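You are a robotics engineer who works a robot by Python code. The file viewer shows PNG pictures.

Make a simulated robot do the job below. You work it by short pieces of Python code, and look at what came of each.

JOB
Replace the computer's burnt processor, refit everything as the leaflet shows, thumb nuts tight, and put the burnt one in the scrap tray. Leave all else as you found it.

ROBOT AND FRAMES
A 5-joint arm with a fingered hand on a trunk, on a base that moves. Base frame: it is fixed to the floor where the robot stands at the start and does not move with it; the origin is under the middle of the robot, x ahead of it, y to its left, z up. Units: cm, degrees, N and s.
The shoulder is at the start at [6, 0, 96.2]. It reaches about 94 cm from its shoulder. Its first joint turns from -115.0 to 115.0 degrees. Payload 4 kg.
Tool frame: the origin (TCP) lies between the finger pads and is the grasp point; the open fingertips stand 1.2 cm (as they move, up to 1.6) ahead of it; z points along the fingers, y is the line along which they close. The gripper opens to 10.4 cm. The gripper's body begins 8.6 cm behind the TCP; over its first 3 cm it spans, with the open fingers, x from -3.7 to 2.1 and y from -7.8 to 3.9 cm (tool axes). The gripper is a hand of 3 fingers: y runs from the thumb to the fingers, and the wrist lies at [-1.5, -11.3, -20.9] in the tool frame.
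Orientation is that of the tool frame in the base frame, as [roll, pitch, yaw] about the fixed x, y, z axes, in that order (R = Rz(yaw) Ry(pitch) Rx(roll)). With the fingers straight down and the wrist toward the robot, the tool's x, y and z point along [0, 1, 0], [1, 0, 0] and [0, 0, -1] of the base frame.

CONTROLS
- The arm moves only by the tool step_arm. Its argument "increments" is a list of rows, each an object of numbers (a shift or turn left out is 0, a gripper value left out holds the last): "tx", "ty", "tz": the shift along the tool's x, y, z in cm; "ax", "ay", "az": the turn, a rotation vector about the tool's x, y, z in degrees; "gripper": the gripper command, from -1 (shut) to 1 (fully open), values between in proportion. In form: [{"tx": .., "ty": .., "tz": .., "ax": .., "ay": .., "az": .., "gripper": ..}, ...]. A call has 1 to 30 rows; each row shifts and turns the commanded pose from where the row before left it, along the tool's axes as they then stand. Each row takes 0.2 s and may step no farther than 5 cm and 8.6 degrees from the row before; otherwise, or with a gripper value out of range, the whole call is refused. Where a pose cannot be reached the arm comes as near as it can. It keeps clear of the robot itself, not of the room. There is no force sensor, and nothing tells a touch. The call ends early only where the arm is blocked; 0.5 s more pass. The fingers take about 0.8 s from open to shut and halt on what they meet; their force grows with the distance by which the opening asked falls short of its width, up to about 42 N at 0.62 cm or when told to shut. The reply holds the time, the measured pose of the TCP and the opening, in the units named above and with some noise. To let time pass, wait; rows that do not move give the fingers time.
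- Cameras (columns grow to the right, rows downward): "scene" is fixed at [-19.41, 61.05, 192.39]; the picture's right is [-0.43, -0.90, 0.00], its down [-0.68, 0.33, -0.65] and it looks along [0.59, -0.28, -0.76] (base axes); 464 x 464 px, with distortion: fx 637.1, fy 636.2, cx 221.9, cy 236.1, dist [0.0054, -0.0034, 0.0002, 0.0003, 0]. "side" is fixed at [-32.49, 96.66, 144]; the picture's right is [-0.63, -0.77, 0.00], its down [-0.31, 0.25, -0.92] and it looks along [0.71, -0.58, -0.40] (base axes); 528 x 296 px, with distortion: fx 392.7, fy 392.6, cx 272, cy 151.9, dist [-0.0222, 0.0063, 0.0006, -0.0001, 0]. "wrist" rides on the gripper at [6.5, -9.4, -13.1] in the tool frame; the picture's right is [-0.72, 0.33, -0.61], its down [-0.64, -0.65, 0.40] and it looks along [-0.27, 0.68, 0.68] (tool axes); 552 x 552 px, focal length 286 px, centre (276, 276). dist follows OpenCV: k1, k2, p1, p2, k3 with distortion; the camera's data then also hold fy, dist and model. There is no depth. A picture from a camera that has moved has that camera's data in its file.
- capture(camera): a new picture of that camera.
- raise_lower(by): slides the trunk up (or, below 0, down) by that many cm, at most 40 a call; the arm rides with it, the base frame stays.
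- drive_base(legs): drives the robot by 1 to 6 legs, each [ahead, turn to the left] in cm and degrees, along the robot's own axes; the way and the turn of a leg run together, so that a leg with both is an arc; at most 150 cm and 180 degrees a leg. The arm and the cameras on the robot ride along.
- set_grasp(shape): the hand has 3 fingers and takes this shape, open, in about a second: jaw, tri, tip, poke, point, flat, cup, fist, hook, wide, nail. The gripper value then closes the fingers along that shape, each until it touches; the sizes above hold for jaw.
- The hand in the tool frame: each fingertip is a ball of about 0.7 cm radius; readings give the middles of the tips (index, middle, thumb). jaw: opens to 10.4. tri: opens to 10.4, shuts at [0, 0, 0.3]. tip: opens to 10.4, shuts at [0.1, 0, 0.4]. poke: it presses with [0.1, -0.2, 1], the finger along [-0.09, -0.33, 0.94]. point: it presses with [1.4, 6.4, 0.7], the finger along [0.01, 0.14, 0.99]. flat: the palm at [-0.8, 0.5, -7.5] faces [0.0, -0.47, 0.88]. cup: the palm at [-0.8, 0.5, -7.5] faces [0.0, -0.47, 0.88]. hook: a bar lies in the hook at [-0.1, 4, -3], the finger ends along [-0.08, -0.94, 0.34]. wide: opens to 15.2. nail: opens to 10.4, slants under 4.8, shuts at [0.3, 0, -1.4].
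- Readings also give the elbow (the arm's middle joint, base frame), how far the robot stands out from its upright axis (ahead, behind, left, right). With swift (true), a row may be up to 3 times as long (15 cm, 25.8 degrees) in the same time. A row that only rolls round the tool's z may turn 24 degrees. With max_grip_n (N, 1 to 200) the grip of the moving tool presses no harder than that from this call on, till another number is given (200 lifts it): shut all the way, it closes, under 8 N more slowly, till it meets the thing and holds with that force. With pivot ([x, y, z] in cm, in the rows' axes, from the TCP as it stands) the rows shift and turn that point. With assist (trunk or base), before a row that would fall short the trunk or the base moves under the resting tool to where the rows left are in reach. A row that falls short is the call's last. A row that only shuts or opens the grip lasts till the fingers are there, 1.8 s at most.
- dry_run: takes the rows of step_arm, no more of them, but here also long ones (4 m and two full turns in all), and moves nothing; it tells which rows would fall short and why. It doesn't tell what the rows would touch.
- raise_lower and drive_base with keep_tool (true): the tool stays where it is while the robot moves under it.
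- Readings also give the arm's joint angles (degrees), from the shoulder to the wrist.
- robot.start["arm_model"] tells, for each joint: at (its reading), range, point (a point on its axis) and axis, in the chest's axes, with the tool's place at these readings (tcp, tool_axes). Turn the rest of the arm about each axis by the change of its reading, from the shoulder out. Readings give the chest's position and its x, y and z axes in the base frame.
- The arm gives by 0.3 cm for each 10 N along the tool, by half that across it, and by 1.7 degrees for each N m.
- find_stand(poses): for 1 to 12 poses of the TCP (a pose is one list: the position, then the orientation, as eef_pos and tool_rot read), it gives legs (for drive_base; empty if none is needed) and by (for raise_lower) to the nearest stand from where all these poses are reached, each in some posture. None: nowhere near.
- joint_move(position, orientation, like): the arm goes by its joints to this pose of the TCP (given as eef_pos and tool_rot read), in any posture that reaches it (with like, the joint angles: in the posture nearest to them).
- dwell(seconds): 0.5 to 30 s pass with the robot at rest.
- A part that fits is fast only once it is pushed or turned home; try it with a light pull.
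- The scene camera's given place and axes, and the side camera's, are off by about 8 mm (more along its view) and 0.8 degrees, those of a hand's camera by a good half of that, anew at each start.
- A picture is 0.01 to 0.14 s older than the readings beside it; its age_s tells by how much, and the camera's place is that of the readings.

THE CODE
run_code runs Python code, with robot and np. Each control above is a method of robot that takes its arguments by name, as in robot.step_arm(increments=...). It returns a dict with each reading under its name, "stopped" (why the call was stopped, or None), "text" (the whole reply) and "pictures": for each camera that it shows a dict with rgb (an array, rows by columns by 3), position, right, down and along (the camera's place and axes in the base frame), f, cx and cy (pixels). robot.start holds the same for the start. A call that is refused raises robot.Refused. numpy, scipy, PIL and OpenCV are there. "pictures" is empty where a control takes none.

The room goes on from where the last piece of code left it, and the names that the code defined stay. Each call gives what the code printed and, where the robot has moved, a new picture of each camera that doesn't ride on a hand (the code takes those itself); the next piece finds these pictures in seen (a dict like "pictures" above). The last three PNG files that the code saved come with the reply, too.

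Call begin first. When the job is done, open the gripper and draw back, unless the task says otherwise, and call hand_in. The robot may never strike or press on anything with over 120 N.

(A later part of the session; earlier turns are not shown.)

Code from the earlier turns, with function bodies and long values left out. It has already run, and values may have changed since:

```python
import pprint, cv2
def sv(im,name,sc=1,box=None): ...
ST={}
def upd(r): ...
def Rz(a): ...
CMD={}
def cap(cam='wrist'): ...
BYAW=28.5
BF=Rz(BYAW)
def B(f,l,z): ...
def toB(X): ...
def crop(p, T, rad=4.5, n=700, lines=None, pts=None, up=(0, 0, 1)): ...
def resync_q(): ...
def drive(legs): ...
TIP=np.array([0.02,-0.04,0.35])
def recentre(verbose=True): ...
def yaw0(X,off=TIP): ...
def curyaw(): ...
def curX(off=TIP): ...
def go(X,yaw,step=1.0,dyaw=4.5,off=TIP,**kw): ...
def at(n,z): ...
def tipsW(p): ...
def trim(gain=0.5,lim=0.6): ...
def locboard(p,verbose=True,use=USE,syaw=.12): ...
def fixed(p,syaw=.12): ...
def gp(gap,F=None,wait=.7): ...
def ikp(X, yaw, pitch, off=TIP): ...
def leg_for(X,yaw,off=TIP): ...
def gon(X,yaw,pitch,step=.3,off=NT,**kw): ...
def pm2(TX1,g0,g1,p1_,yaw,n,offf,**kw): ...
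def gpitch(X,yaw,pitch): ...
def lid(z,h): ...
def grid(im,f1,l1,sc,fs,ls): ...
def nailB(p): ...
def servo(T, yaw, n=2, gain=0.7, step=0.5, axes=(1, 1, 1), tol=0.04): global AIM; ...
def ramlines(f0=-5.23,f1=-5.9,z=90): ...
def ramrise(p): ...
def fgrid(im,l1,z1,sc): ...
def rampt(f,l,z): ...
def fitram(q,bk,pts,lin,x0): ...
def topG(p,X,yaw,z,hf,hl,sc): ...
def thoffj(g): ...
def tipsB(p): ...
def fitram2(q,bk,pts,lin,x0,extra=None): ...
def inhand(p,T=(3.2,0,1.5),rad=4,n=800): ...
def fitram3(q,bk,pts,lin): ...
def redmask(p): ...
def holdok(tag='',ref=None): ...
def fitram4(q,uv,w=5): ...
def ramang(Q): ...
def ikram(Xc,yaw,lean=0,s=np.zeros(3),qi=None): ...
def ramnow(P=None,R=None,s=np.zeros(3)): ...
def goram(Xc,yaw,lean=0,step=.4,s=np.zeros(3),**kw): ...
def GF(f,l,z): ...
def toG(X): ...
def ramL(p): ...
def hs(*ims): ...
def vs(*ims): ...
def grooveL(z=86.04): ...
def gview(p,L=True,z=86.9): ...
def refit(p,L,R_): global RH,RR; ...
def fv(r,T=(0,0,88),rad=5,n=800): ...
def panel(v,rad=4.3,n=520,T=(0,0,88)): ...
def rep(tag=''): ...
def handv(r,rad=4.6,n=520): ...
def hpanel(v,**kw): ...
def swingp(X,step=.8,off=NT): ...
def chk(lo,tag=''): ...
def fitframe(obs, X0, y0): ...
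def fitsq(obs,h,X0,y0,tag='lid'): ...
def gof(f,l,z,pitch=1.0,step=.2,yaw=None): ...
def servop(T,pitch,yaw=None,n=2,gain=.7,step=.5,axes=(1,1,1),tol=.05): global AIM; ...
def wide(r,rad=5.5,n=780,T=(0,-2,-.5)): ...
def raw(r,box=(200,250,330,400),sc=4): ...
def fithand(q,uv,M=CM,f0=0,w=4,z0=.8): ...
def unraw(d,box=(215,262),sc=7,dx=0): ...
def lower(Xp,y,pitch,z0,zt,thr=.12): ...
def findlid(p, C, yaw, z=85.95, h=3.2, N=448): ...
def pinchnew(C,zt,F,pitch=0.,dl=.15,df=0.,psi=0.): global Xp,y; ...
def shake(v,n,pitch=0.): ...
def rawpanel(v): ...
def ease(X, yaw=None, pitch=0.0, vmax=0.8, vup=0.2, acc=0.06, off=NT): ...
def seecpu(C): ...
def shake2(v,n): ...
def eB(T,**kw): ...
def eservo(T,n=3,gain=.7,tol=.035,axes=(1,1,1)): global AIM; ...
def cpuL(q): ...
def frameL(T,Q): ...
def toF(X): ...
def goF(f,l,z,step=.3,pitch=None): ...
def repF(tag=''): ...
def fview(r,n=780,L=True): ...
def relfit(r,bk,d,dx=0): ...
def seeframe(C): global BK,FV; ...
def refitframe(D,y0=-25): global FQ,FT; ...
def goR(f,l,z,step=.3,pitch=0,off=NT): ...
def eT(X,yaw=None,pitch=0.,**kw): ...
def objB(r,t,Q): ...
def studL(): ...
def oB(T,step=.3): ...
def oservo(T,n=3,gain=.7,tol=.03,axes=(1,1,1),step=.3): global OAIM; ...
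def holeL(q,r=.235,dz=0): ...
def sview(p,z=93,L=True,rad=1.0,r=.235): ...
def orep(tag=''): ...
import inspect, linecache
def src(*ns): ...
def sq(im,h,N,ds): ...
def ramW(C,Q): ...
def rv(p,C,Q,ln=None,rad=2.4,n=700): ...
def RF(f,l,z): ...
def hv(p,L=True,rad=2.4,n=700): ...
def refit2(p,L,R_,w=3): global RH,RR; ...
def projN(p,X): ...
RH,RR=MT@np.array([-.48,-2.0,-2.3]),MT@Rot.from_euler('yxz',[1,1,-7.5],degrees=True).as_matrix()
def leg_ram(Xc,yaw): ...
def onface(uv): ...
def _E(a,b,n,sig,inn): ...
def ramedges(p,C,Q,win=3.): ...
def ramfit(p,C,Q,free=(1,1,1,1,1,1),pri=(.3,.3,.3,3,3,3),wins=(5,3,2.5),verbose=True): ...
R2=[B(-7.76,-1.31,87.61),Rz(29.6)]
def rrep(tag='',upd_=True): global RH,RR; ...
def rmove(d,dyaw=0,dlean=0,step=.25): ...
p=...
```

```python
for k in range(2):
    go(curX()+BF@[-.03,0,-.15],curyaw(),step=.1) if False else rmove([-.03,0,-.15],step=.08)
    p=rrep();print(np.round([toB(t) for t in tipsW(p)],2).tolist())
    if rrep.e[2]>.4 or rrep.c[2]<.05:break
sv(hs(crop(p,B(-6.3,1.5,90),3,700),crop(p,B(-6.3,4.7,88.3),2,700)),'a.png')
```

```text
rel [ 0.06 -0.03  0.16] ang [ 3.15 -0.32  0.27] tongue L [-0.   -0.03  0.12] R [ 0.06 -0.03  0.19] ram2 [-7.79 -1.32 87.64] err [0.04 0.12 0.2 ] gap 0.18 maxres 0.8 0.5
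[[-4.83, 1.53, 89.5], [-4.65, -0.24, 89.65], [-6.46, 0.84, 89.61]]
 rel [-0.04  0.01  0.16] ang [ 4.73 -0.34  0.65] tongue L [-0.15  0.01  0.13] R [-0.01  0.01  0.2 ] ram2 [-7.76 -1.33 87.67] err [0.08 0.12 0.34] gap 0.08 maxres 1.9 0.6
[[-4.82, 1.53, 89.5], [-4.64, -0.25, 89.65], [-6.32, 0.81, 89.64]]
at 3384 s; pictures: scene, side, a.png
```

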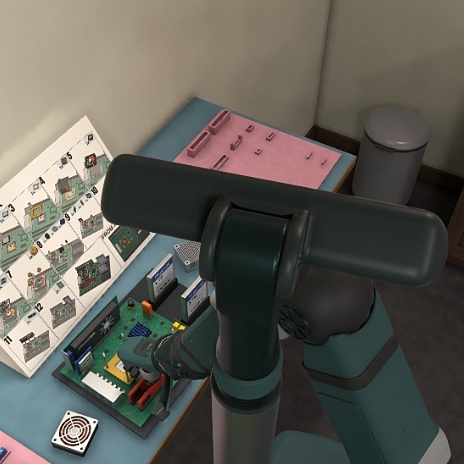

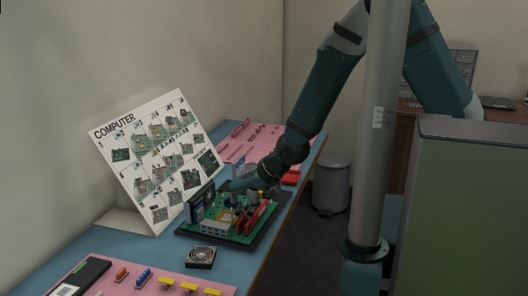

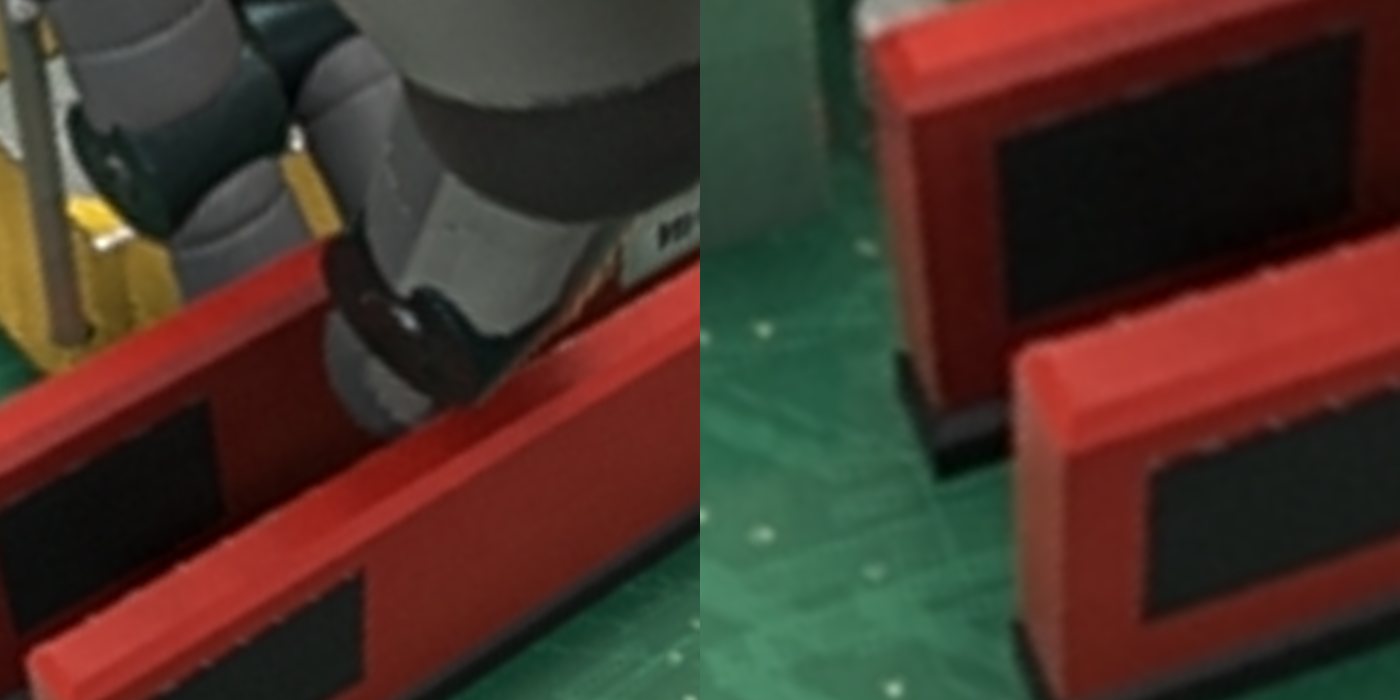

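```python
y_=curyaw();p0_=np.degrees(np.arcsin(CMD['R'][2,1]))
def tmove(d,step=.1):
    gon(curX()+BF@np.array(d,float),curyaw(),np.degrees(np.arcsin(CMD['R'][2,1])),step=step,off=TIP)
tmove([-.03,0,.28]);gp(.7,5,.5);tmove([0,0,.3]);gp(1.1,5,.5);tmove([0,0,1.5],.2);upd(robot.dwell(seconds=.5))
R1=[B(-5.75,-1.3,87.8),Rz(29.6)]
def rsee(tag=''):
    p=cap();C1,Q1=ramfit(p,*R1,pri=(.3,.3,.3,3,3,3),verbose=False);r1=ramfit.res
    C2,Q2=ramfit(p,*R2,pri=(.3,.3,.1,.5,.3,1),verbose=False);r2=ramfit.res
    Y=Rz(ramang(Q2)[2]);rsee.c=Y.T@(C1-C2)-[2.01,0,0];rsee.a=ramang(Q1)-ramang(Q2)
    print(tag,'rel',rsee.c,'ang',rsee.a,'ram2',toB(C2),'err',(p['tool'][0]-CMD['p'])@BF,'maxres',np.nanmax(np.abs(r1)),np.nanmax(np.abs(r2)));return p
p=rsee()
sv(hs(crop(p,B(-6.3,-6.5,89),3,700),crop(p,B(-6.3,4.7,88.3),2,700)),'a.png')
```

```text
rel [-0.46  0.29 -0.18] ang [-1.21  0.77 -3.41] ram2 [-7.74 -1.34 87.69] err [-0.02 -0.01  0.02] maxres 1.2 0.4
at 3392 s; pictures: scene, side, a.png
```

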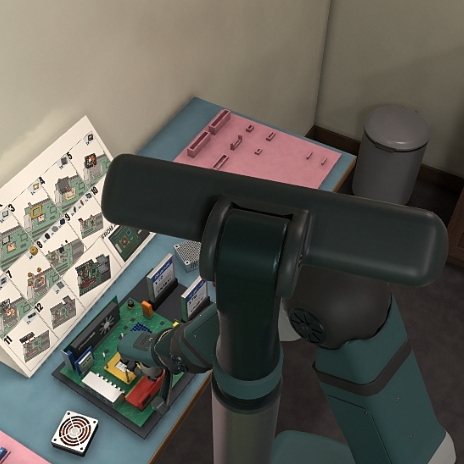

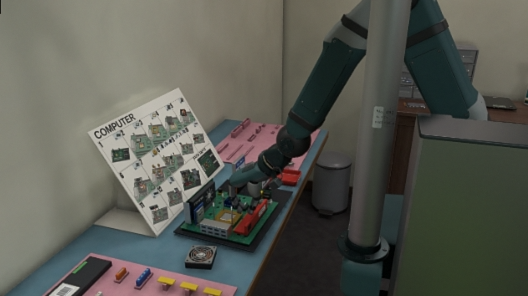

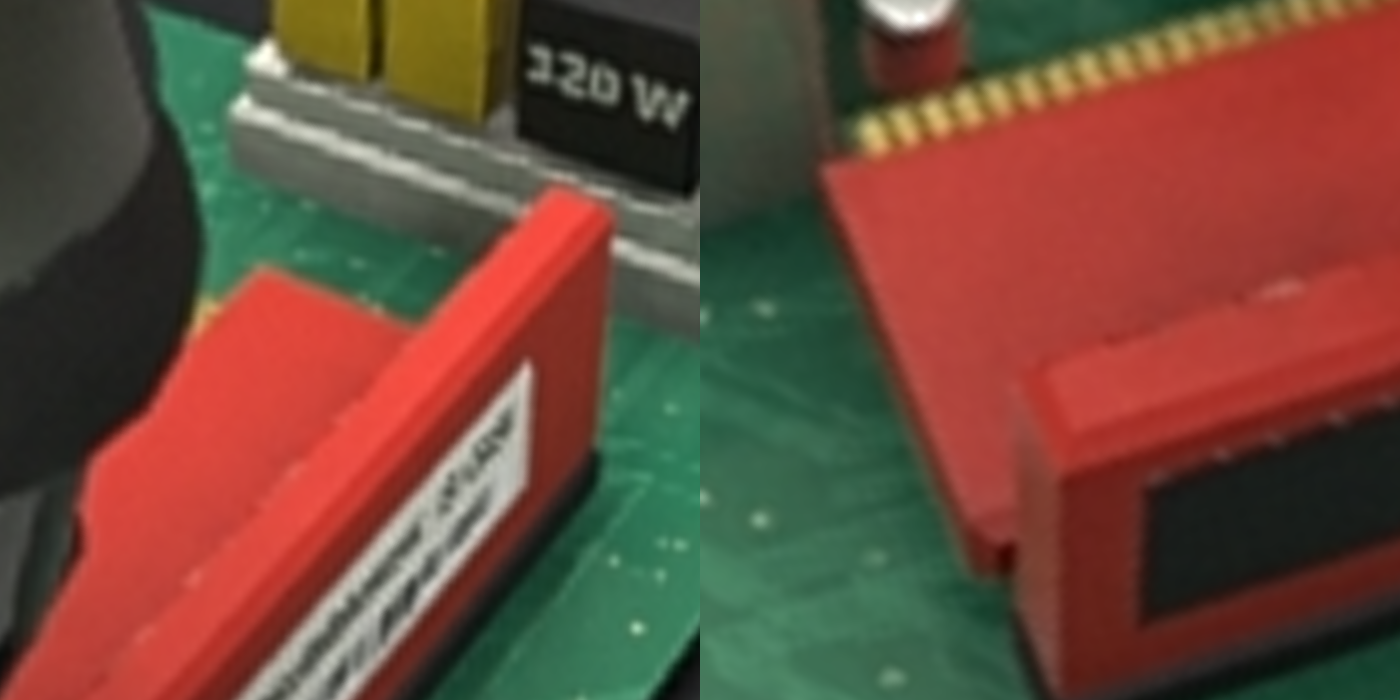

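```python
tmove([0,0,3.5],.5);upd(robot.dwell(seconds=.5));a=cap()
X=B(1,-4,98);go(X,yaw0(X),step=1);upd(robot.dwell(seconds=.5));b=cap()
X=B(3,-9,99);go(X,yaw0(X),step=1);upd(robot.dwell(seconds=.5));c=cap()
print([locboard(p,False) for p in(a,b,c)])
FALL2=[a,b,c]
sv(vs(*[topG(fixed(p),B(-5,-1.2,0),BYAW,87.9,3,8,75) for p in (a,b,c)]),'a.png');sv(hs(a['rgb'],b['rgb']),'b.png',1.3)
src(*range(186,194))
```

```text
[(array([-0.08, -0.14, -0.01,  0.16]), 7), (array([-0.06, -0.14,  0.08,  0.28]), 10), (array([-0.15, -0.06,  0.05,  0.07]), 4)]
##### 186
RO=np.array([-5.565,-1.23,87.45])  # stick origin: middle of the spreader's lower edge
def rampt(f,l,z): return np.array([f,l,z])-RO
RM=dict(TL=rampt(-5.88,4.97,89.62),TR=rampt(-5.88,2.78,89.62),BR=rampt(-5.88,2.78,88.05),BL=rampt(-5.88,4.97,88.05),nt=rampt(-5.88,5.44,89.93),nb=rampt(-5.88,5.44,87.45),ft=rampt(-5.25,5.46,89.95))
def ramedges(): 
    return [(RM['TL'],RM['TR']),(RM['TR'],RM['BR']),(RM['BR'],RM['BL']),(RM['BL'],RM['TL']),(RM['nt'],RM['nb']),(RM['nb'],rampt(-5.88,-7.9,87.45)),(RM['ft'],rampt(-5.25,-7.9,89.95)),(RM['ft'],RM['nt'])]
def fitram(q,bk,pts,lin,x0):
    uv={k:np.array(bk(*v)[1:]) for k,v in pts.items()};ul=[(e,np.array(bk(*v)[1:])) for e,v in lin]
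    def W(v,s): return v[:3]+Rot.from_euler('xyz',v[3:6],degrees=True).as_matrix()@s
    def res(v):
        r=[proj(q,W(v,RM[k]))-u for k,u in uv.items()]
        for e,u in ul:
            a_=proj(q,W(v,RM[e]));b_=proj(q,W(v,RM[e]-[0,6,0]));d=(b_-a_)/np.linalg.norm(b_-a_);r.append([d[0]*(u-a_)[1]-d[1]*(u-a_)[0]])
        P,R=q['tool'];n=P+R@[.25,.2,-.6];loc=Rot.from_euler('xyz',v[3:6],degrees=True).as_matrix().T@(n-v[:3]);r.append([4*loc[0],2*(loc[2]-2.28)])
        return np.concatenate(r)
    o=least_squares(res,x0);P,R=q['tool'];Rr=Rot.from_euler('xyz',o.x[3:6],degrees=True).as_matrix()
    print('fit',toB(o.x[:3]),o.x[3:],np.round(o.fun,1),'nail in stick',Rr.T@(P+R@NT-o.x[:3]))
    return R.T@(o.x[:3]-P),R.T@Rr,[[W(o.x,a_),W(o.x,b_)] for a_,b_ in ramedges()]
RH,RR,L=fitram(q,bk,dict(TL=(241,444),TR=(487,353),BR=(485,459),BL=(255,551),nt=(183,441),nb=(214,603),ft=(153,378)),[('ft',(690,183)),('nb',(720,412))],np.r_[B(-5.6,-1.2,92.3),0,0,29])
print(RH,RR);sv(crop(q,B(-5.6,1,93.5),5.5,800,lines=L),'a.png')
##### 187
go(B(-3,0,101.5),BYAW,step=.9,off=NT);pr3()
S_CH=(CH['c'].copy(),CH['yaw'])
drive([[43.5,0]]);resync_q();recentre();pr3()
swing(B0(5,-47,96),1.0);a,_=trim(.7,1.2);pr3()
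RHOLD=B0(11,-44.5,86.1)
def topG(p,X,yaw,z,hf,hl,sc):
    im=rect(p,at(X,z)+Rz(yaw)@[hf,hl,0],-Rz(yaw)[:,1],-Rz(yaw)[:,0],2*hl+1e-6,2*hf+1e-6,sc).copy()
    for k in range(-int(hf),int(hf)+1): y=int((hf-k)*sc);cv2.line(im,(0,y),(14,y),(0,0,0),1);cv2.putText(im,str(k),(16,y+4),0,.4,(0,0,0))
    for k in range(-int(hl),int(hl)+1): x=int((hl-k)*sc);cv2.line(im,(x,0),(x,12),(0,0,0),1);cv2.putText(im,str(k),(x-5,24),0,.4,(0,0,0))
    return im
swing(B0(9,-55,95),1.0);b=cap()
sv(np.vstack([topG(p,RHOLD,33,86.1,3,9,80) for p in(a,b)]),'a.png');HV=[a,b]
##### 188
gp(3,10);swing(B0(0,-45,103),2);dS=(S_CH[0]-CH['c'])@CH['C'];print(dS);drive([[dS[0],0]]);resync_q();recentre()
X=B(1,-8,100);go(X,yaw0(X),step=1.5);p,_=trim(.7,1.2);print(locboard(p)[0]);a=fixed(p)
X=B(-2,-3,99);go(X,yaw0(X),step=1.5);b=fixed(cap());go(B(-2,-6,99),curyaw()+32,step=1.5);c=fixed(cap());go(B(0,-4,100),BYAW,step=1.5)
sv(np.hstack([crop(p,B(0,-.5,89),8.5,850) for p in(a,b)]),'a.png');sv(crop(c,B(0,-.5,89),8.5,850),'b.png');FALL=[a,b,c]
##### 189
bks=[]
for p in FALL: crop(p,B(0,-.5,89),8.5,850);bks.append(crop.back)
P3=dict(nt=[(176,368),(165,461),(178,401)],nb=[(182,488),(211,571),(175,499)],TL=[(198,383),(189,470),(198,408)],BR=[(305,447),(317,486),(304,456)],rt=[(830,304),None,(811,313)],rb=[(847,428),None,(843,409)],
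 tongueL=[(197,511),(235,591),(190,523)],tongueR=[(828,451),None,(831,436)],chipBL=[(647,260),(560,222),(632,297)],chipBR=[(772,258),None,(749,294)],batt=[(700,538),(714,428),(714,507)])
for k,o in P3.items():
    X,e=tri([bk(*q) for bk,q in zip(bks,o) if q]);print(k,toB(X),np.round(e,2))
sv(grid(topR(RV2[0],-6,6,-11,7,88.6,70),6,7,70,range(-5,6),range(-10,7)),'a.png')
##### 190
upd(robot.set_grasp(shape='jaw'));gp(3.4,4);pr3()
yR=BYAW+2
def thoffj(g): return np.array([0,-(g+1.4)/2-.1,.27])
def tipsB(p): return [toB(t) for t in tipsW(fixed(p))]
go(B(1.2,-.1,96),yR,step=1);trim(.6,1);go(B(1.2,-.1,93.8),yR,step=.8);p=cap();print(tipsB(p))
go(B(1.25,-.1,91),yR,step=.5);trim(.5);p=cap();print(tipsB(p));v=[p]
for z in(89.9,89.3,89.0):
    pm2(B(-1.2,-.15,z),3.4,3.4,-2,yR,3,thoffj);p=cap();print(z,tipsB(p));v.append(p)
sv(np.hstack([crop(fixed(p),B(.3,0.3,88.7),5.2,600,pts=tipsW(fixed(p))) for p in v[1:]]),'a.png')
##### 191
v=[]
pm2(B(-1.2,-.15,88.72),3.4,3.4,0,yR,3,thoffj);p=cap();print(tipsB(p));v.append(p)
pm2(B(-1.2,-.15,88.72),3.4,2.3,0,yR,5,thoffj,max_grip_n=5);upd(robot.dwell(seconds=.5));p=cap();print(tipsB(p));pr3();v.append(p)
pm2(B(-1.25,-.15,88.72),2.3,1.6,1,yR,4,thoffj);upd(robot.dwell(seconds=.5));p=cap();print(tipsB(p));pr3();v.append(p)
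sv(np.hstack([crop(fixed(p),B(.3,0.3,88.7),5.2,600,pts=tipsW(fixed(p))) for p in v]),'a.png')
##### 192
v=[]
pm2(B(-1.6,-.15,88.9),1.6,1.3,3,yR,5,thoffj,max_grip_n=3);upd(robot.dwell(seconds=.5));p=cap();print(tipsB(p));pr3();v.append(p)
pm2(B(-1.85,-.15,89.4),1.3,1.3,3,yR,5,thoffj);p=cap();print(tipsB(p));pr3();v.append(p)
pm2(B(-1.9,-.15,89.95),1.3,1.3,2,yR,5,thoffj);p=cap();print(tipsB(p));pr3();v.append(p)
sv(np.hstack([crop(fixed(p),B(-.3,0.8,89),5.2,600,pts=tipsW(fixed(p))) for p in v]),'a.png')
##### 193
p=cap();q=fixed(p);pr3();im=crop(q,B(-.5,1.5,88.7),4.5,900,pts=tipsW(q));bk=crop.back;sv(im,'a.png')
at 3399 s; pictures: scene, side, a.png, b.png
```

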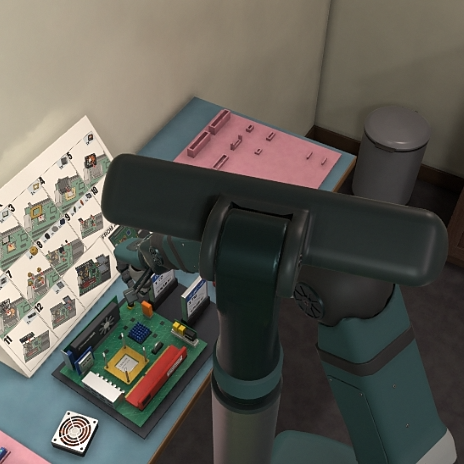

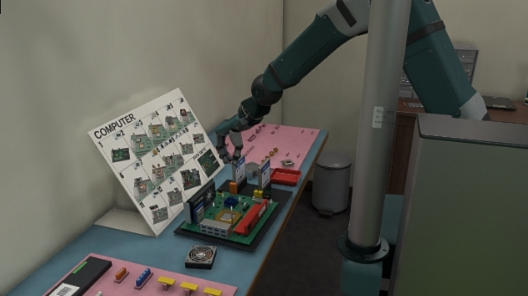

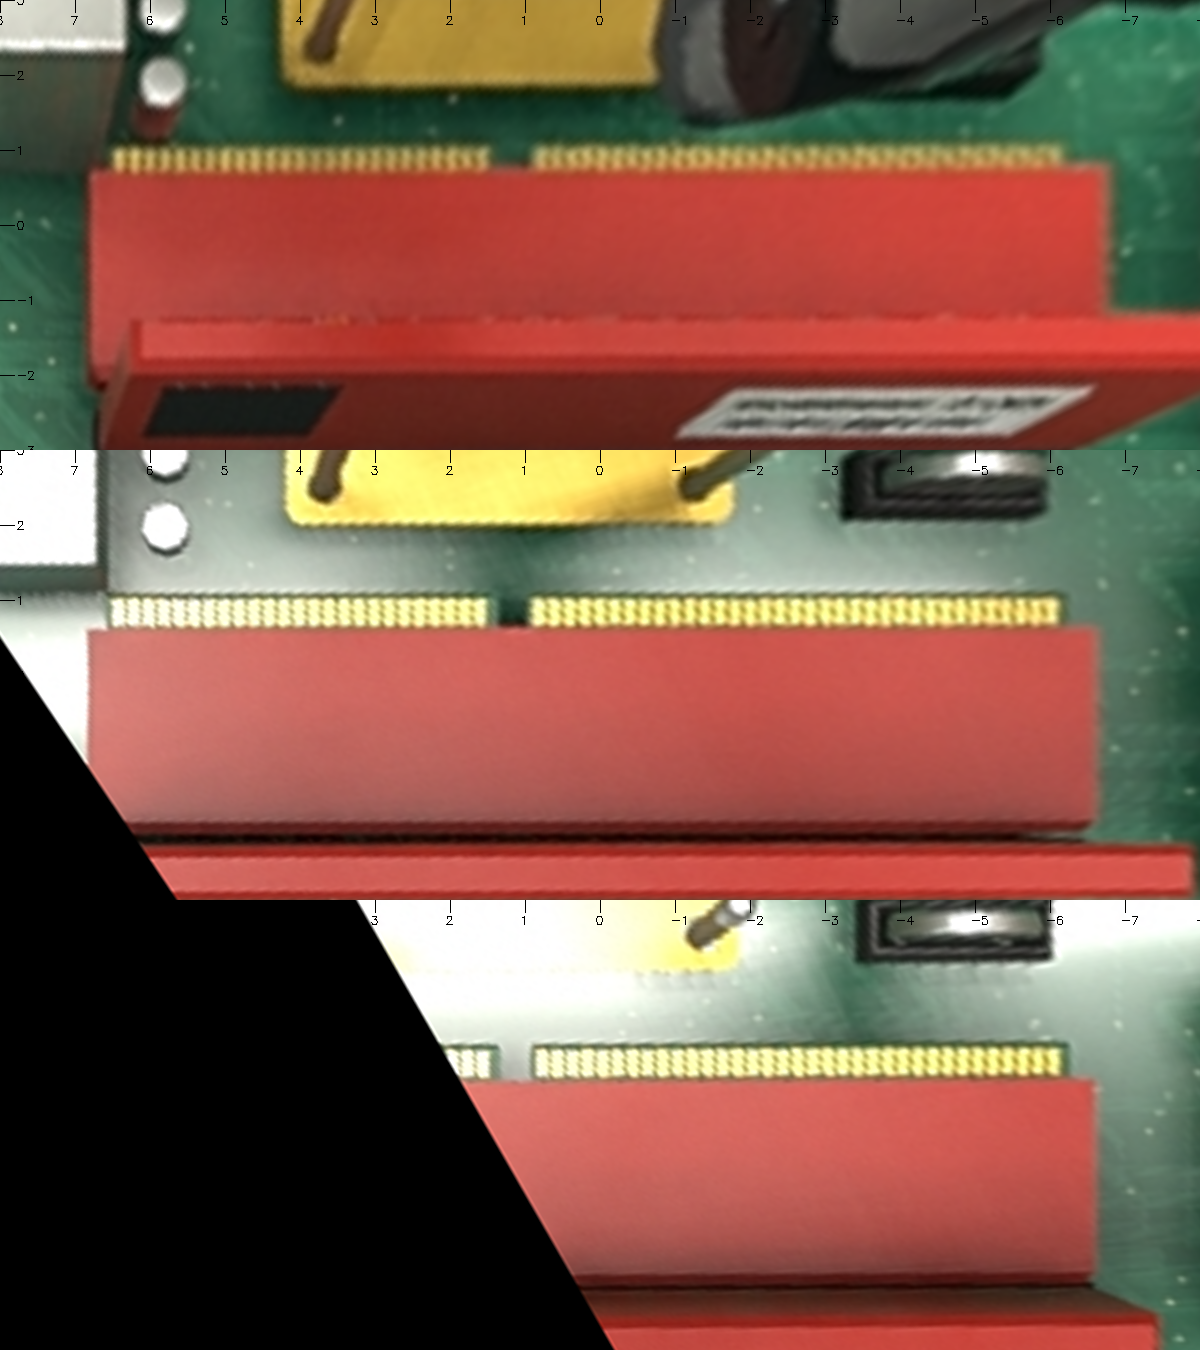

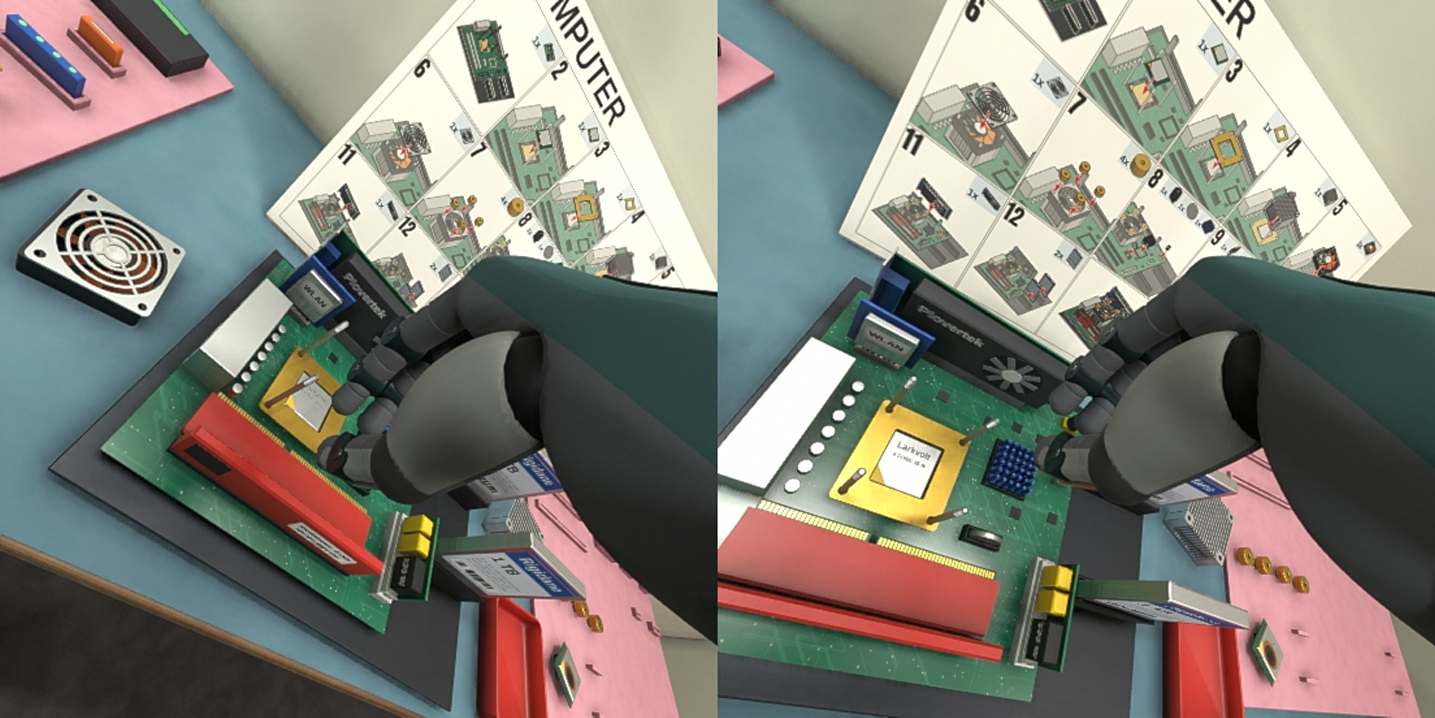

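```python
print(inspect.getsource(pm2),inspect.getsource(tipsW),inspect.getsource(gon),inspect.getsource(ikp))
X=B(-3,-2,100);go(X,yaw0(X),step=1.2);gp(4.4,10)
d_=leg_for(B(-8.5,-1.1,88),BYAW);print(d_);drive([[d_,0]]);resync_q();recentre()
X=B(-8.4,-1.1,96);go(X,yaw0(X),step=1);p,dp=trim(.7,1.2);print(dp,yaw0(X),locboard(p,False))
X=B(-8.4,-1.1,92);go(X,yaw0(X),step=.8);upd(robot.dwell(seconds=.5));p=cap();print(locboard(p,False),np.round(tipsB(p),2).tolist(),p['tips'])
sv(hs(crop(fixed(p),B(-5.5,0,90),6,800,pts=tipsW(fixed(p))),cv2.resize(p['rgb'],(800,800))),'a.png')
```

```text
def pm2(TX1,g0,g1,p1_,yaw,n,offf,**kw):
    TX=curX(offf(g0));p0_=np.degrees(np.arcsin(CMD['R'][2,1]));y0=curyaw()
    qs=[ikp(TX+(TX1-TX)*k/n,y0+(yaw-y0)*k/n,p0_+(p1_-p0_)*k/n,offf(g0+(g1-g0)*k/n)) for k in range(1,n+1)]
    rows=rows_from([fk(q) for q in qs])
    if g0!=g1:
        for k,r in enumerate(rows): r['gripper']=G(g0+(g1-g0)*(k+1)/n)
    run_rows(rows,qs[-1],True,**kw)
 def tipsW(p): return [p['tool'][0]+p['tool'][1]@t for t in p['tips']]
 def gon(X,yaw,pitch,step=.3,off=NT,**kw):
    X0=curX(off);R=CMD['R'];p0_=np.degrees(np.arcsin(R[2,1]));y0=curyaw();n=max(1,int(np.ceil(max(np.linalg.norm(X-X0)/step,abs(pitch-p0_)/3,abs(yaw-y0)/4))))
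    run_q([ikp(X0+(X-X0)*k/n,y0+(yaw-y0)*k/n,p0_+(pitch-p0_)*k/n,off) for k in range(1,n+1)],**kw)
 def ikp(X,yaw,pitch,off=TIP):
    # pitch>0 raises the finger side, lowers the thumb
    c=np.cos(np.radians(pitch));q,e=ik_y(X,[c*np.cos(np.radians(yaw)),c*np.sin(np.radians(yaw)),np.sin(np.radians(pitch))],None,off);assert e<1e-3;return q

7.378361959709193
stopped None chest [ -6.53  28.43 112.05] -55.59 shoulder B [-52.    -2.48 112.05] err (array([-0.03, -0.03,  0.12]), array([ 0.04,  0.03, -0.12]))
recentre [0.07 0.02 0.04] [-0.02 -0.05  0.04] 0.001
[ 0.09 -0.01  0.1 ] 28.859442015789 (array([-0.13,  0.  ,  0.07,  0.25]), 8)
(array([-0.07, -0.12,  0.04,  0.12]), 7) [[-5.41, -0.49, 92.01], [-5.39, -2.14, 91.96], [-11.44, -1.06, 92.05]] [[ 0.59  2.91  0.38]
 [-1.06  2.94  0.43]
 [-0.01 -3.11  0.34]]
at 3409 s; pictures: scene, side, a.png
```

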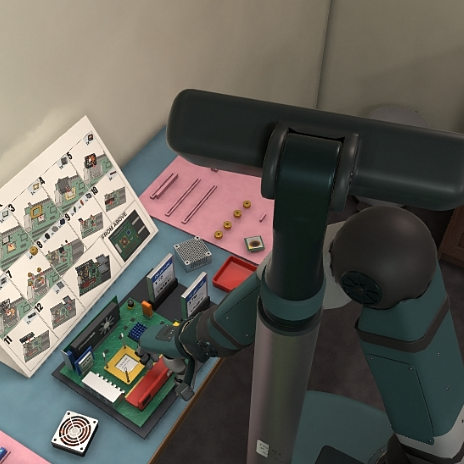

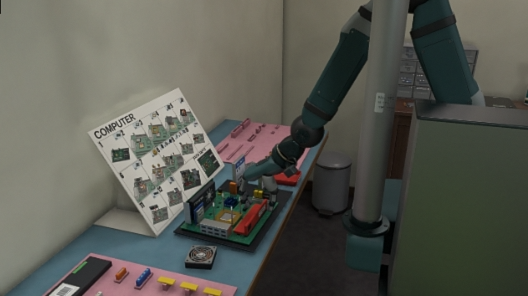

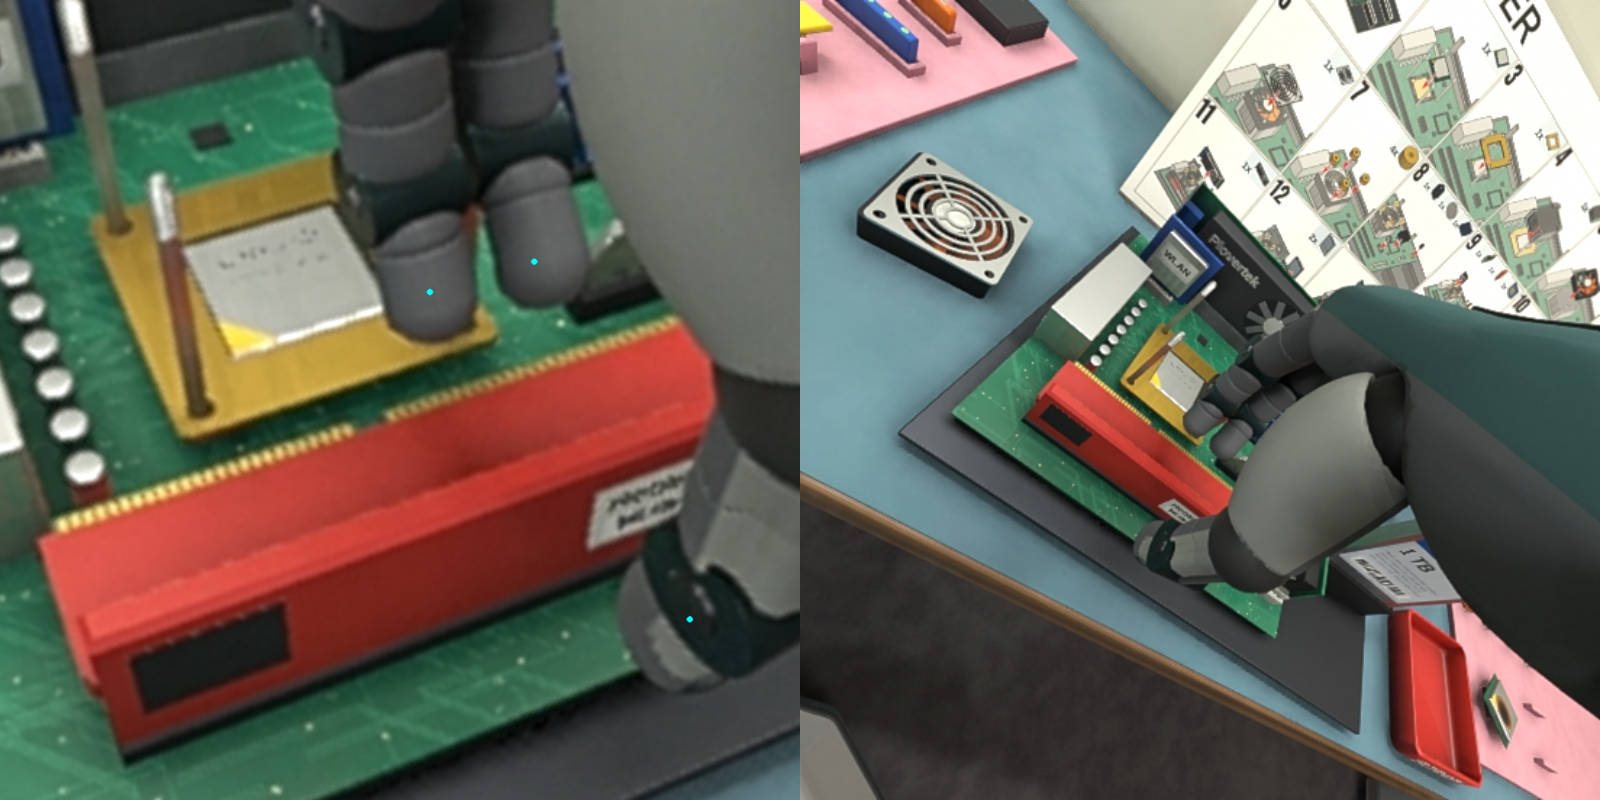

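```python
FG=np.array([-.235,2.925,.4]);FAIM=np.zeros(3)
drive([[-1.3,0]]);resync_q();recentre()
def fgo(T,pitch=0,step=.2,yaw=None): gon(B(*(np.array(T)+FAIM)),BYAW if yaw is None else yaw,pitch,step=step,off=FG)
def frep(tag=''):
    p=cap();x,n=locboard(p,False);q=fixed(p);t=[toB(v) for v in tipsW(q)];frep.m=(t[0]+t[1])/2;frep.e=(p['tool'][0]-CMD['p'])@BF
    print(tag,'fingers',frep.m,'df',round(t[0][0]-t[1][0],2),'dz',round(t[0][2]-t[1][2],2),'err',frep.e,'loc',x[:3]@BF,n,'gap',ST['finger_gap']);return q
def fvw(q,n=600): return crop(q,B(-5,2.2,88.7),4,n,pts=tipsW(q)[:2])
fgo([-5.55,0,91],step=.4);trim(.6,1);V=[frep()]
for z in(89.6,89.2,89.0,88.85):
    fgo([-5.55,0,z]);V.append(frep(z))
    if frep.e[2]>.2:break
sv(vs(hs(*[fvw(q) for q in V[:2]]),hs(*[fvw(q) for q in V[-2:]])),'a.png')
```

```text
stopped None chest [ -7.22  29.53 111.98] -55.58 shoulder B [-52.07  -1.19 111.98] err (array([-0.13, -0.02,  0.04]), array([0.1 , 0.06, 0.03]))
recentre [ 0.   -0.04  0.05] [-0.07 -0.03  0.07] 0.035
 fingers [-5.44 -0.01 91.01] df -0.02 dz 0.05 err [-0.01 -0.03  0.  ] loc [-0.12 -0.05 -0.01] 7 gap 4.25
89.6 fingers [-5.37  0.02 89.5 ] df -0.03 dz 0.05 err [ 0.02  0.02 -0.12] loc [-0.17  0.02 -0.02] 7 gap 4.25
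89.2 fingers [-5.41  0.07 89.1 ] df -0.03 dz 0.05 err [ 0.08  0.02 -0.11] loc [-0.06 -0.02 -0.02] 7 gap 4.25
89.0 fingers [-5.4   0.08 89.  ] df -0.03 dz 0.05 err [ 0.03  0.08 -0.  ] loc [-0.12  0.04 -0.01] 7 gap 4.25
88.85 fingers [-5.37  0.07 88.97] df -0.03 dz 0.05 err [ 0.03 -0.    0.08] loc [-0.15 -0.05 -0.04] 7 gap 4.25
at 3415 s; pictures: scene, side, a.png
```

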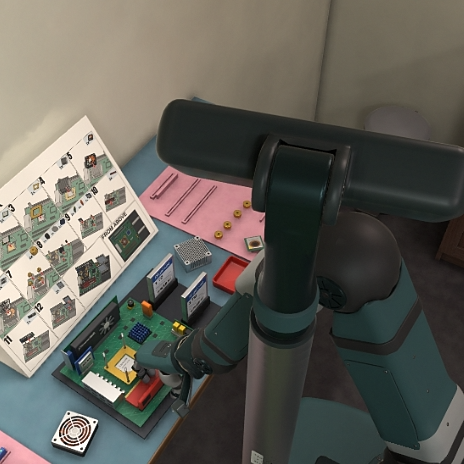

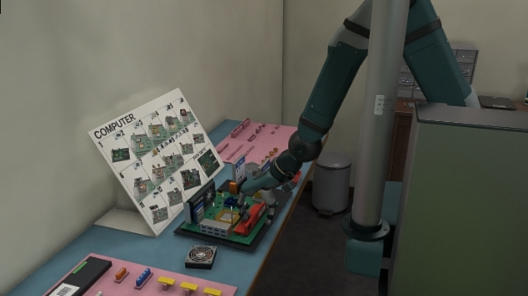

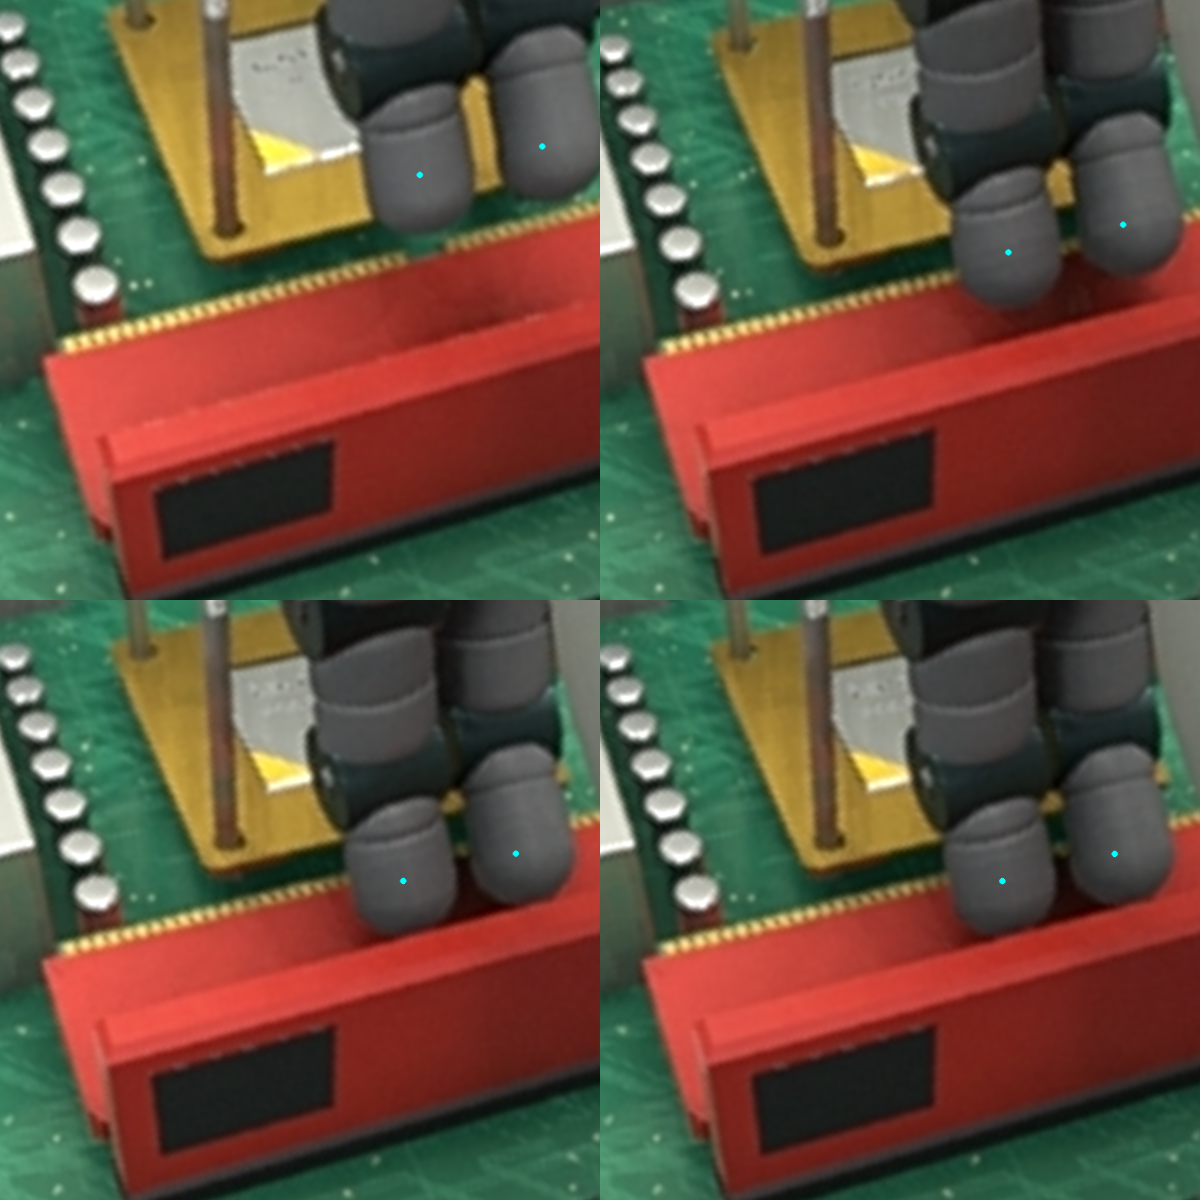

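```python
V=[]
fgo([-5.55,0,88.72],step=.1);V.append(frep())
fgo([-5.45,-.45,88.7],step=.1);V.append(frep())
fgo([-5.15,-.5,88.65],step=.1);V.append(frep())
sv(hs(*[fvw(q,500) for q in V]),'a.png')
```

```text
fingers [-5.4   0.1  88.91] df -0.03 dz 0.05 err [0.06 0.03 0.18] loc [-0.09 -0.04 -0.01] 7 gap 4.4
 fingers [-5.21 -0.28 88.88] df 0.06 dz -0.18 err [0.08 0.2  0.16] loc [-0.12  0.03 -0.01] 7 gap 4.41
 fingers [-4.88 -0.45 88.79] df -0.12 dz -0.12 err [0.04 0.05 0.21] loc [-0.1   0.01  0.03] 7 gap 4.45
at 3418 s; pictures: scene, side, a.png
```

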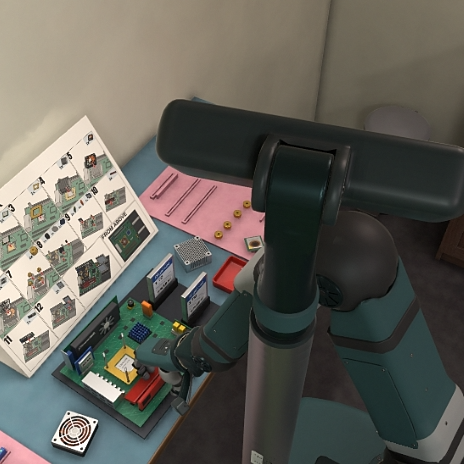

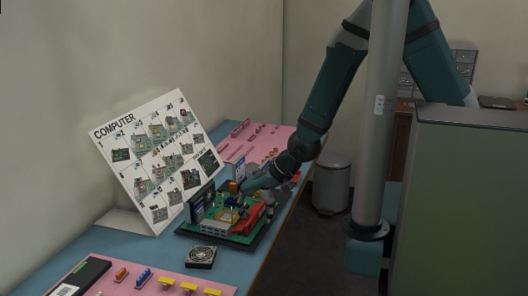

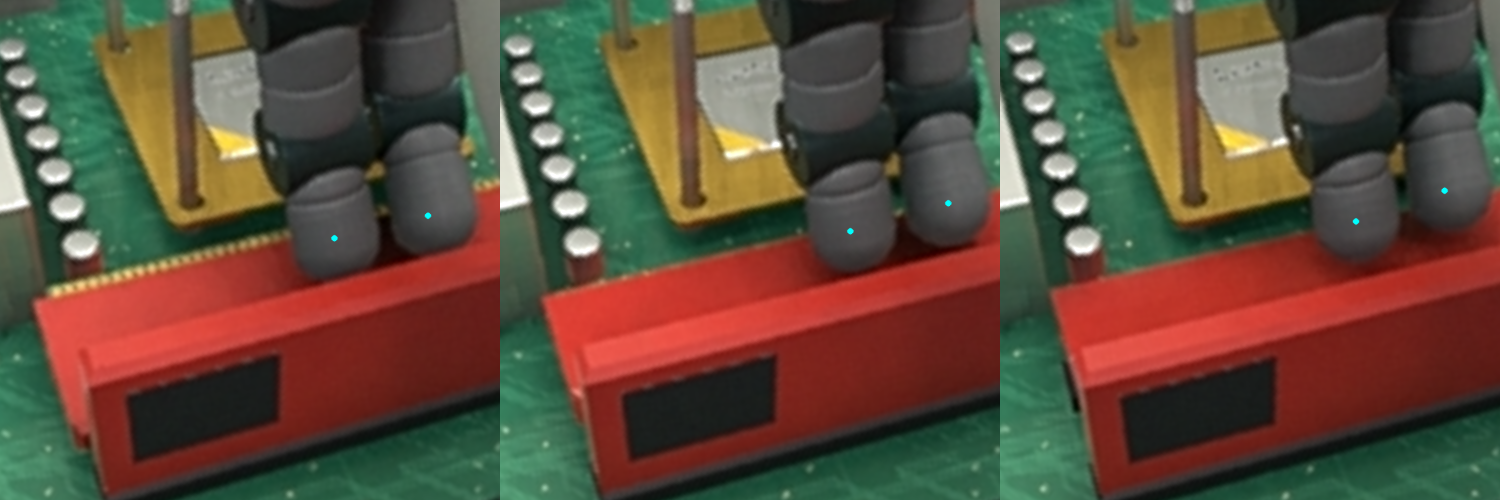

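```python
V=[]
fgo([-4.95,-.75,88.6],step=.1);V.append(frep())
fgo([-4.95,-.75,89.6],step=.15);V.append(frep())
def lookram(Ts=((-.5,-4.5,97),)):
    out=[]
    X=at(curX(),95.5);go(X,yaw0(X),step=.8)
    for T in Ts:
        X=B(*T);go(X,yaw0(X),step=1.2);upd(robot.dwell(seconds=.5));out.append(fixed(cap()))
    return out
L_=lookram(((-3,-1.5,96),(1.5,-3,97)))
sv(hs(*[fvw(q,500) for q in V]),'a.png')
sv(vs(*[topG(q,B(-5,-1,0),BYAW,87.9,3,8,85) for q in L_]),'b.png');print([toB(q['position']) for q in L_])
```

```text
fingers [-4.79 -0.63 88.76] df 0.0 dz 0.04 err [0.08 0.07 0.12] loc [-0.12 -0.02 -0.01] 7 gap 4.47
 fingers [-4.92 -0.77 89.65] df 0.0 dz 0.04 err [-0.07 -0.11  0.11] loc [-0.15 -0.07  0.09] 7 gap 4.42
[array([-11.7 ,   5.16, 109.3 ]), array([ -7.13,   4.  , 110.26])]
at 3427 s; pictures: scene, side, a.png, b.png
```

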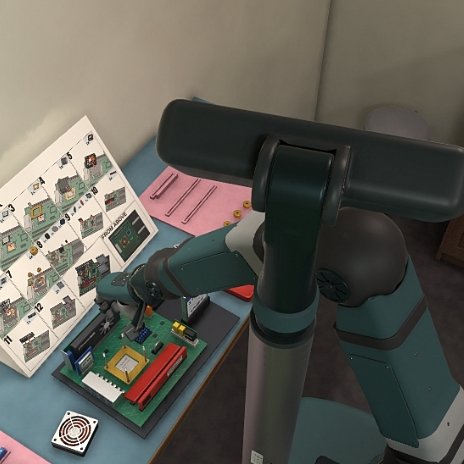

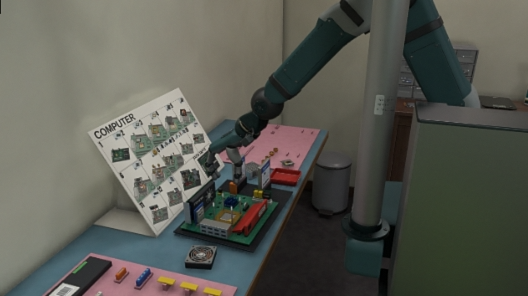

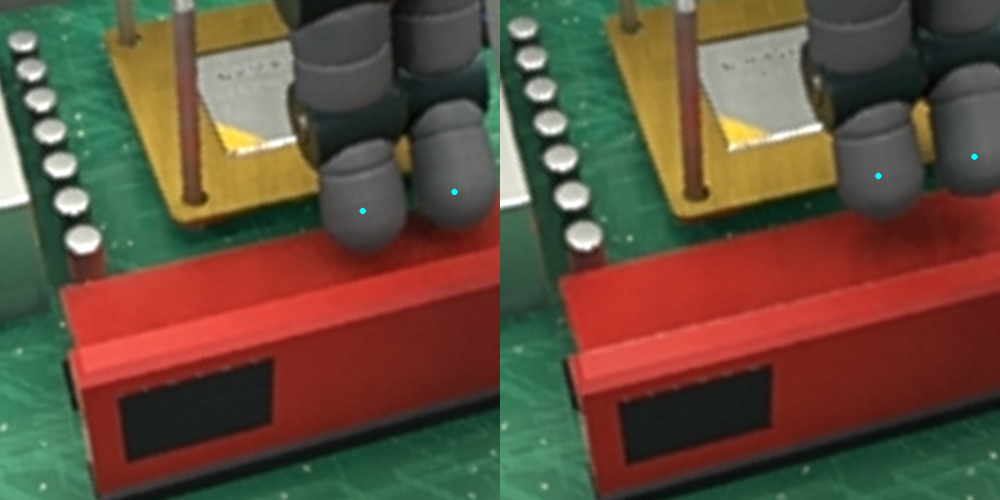

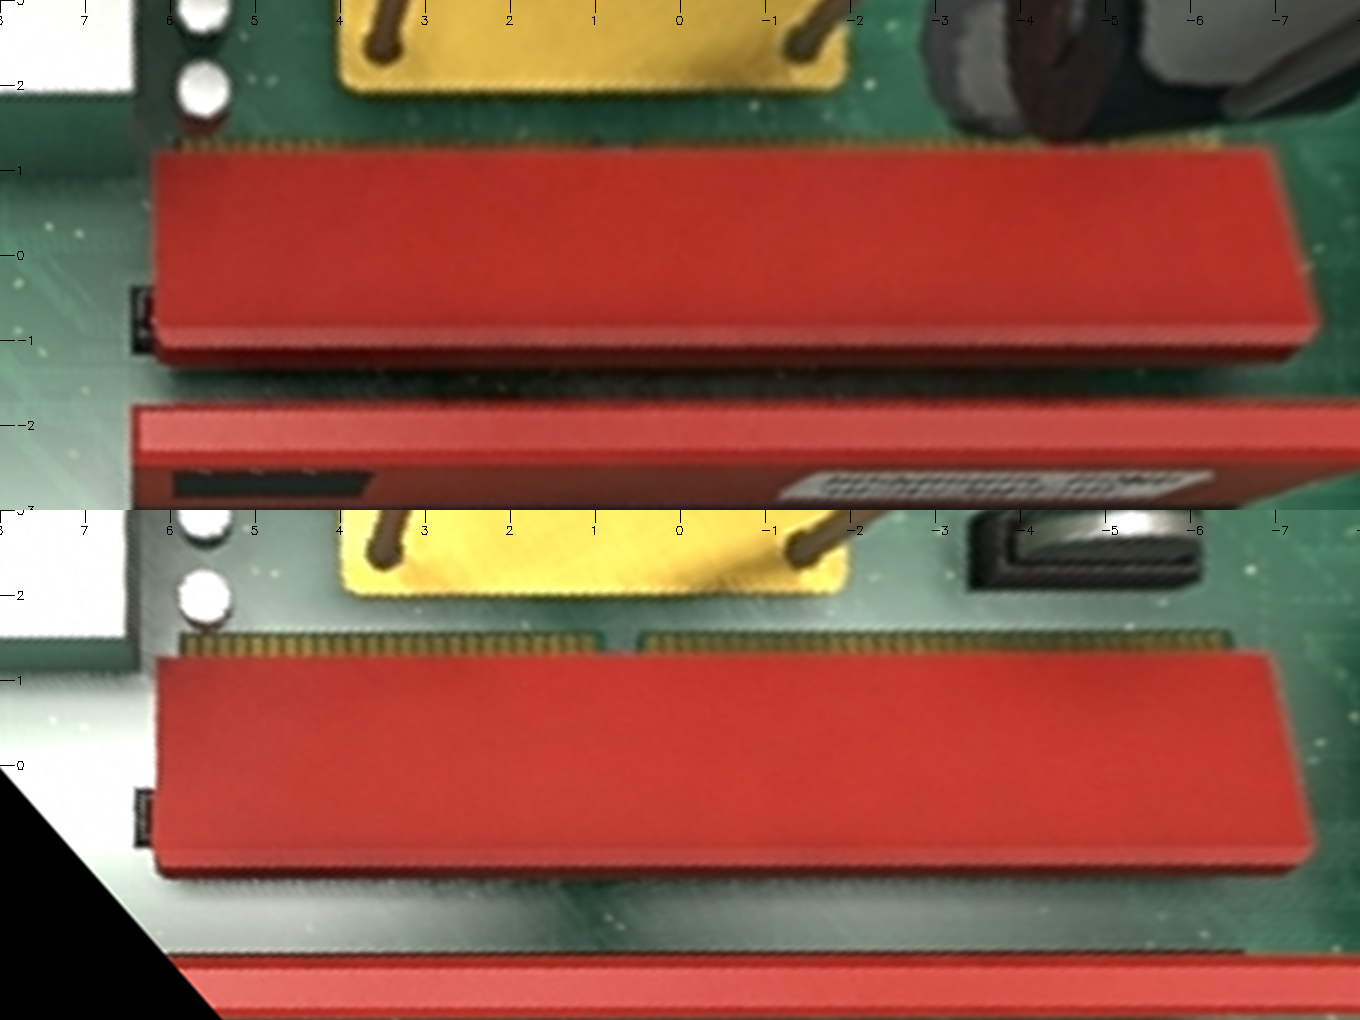

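```python
def rampose(th,fT=-3.3,l0=-1.53,zT=86.95):
    t=np.radians(th);u=np.array([-np.cos(t),0,np.sin(t)]);n=np.array([np.sin(t),0,np.cos(t)])
    C=np.array([fT,l0,zT])+.5*u+.075*n;return B(*C),BF@np.c_[n,[0,1,0],u]
def boxL(C,Q):
    W=lambda x,y,z:C+Q@np.array([x,y,z])
    return [[W(.32,6.68,0),W(.32,6.68,2.53),W(-.31,6.68,2.53),W(-.31,6.68,0),W(.32,6.68,0),W(.32,1,0)],[W(.32,6.68,2.53),W(.32,1,2.53)],[W(-.31,6.68,2.53),W(-.31,1,2.53)]]
def fvw(q,n=600,th=None,fT=-3.3): return crop(q,B(-4.8,2.5,88.8),3.8,n,pts=tipsW(q)[:2],lines=None if th is None else boxL(*rampose(th,fT)))
X=B(-9.3,.25,96);go(X,yaw0(X),step=1.2)
FAIM=np.array([-.15,-.05,0]);fgo([-6.4,0,92],step=.8);trim(.6,1);fgo([-6.45,0,90.3],step=.4);V=[frep()]
FAIM[:2]-=.8*(frep.m[:2]-[-6.45,0])
fgo([-6.5,0,89.4]);V.append(frep())
fgo([-6.5,0,89.1],step=.1);V.append(frep())
fgo([-6.45,0,88.9],step=.1);V.append(frep())
sv(vs(hs(*[fvw(q,600,23,-3.36) for q in V[:2]]),hs(*[fvw(q,600,23,-3.36) for q in V[-2:]])),'a.png')
```

```text
fingers [-6.41 -0.05 90.33] df 0.0 dz 0.06 err [ 0.05 -0.06  0.  ] loc [-0.18 -0.05 -0.02] 7 gap 4.42
 fingers [-6.51 -0.01 89.41] df 0.0 dz 0.06 err [ 0.09 -0.03 -0.02] loc [-0.12 -0.01 -0.03] 7 gap 4.42
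 fingers [-6.58 -0.04 89.16] df 0.0 dz 0.06 err [0.03 0.   0.04] loc [-0.11  0.06 -0.02] 7 gap 4.42
 fingers [-6.49  0.   88.94] df 0.0 dz 0.06 err [ 0.04 -0.02  0.02] loc [-0.14 -0.02 -0.01] 7 gap 4.47
at 3436 s; pictures: scene, side, a.png
```

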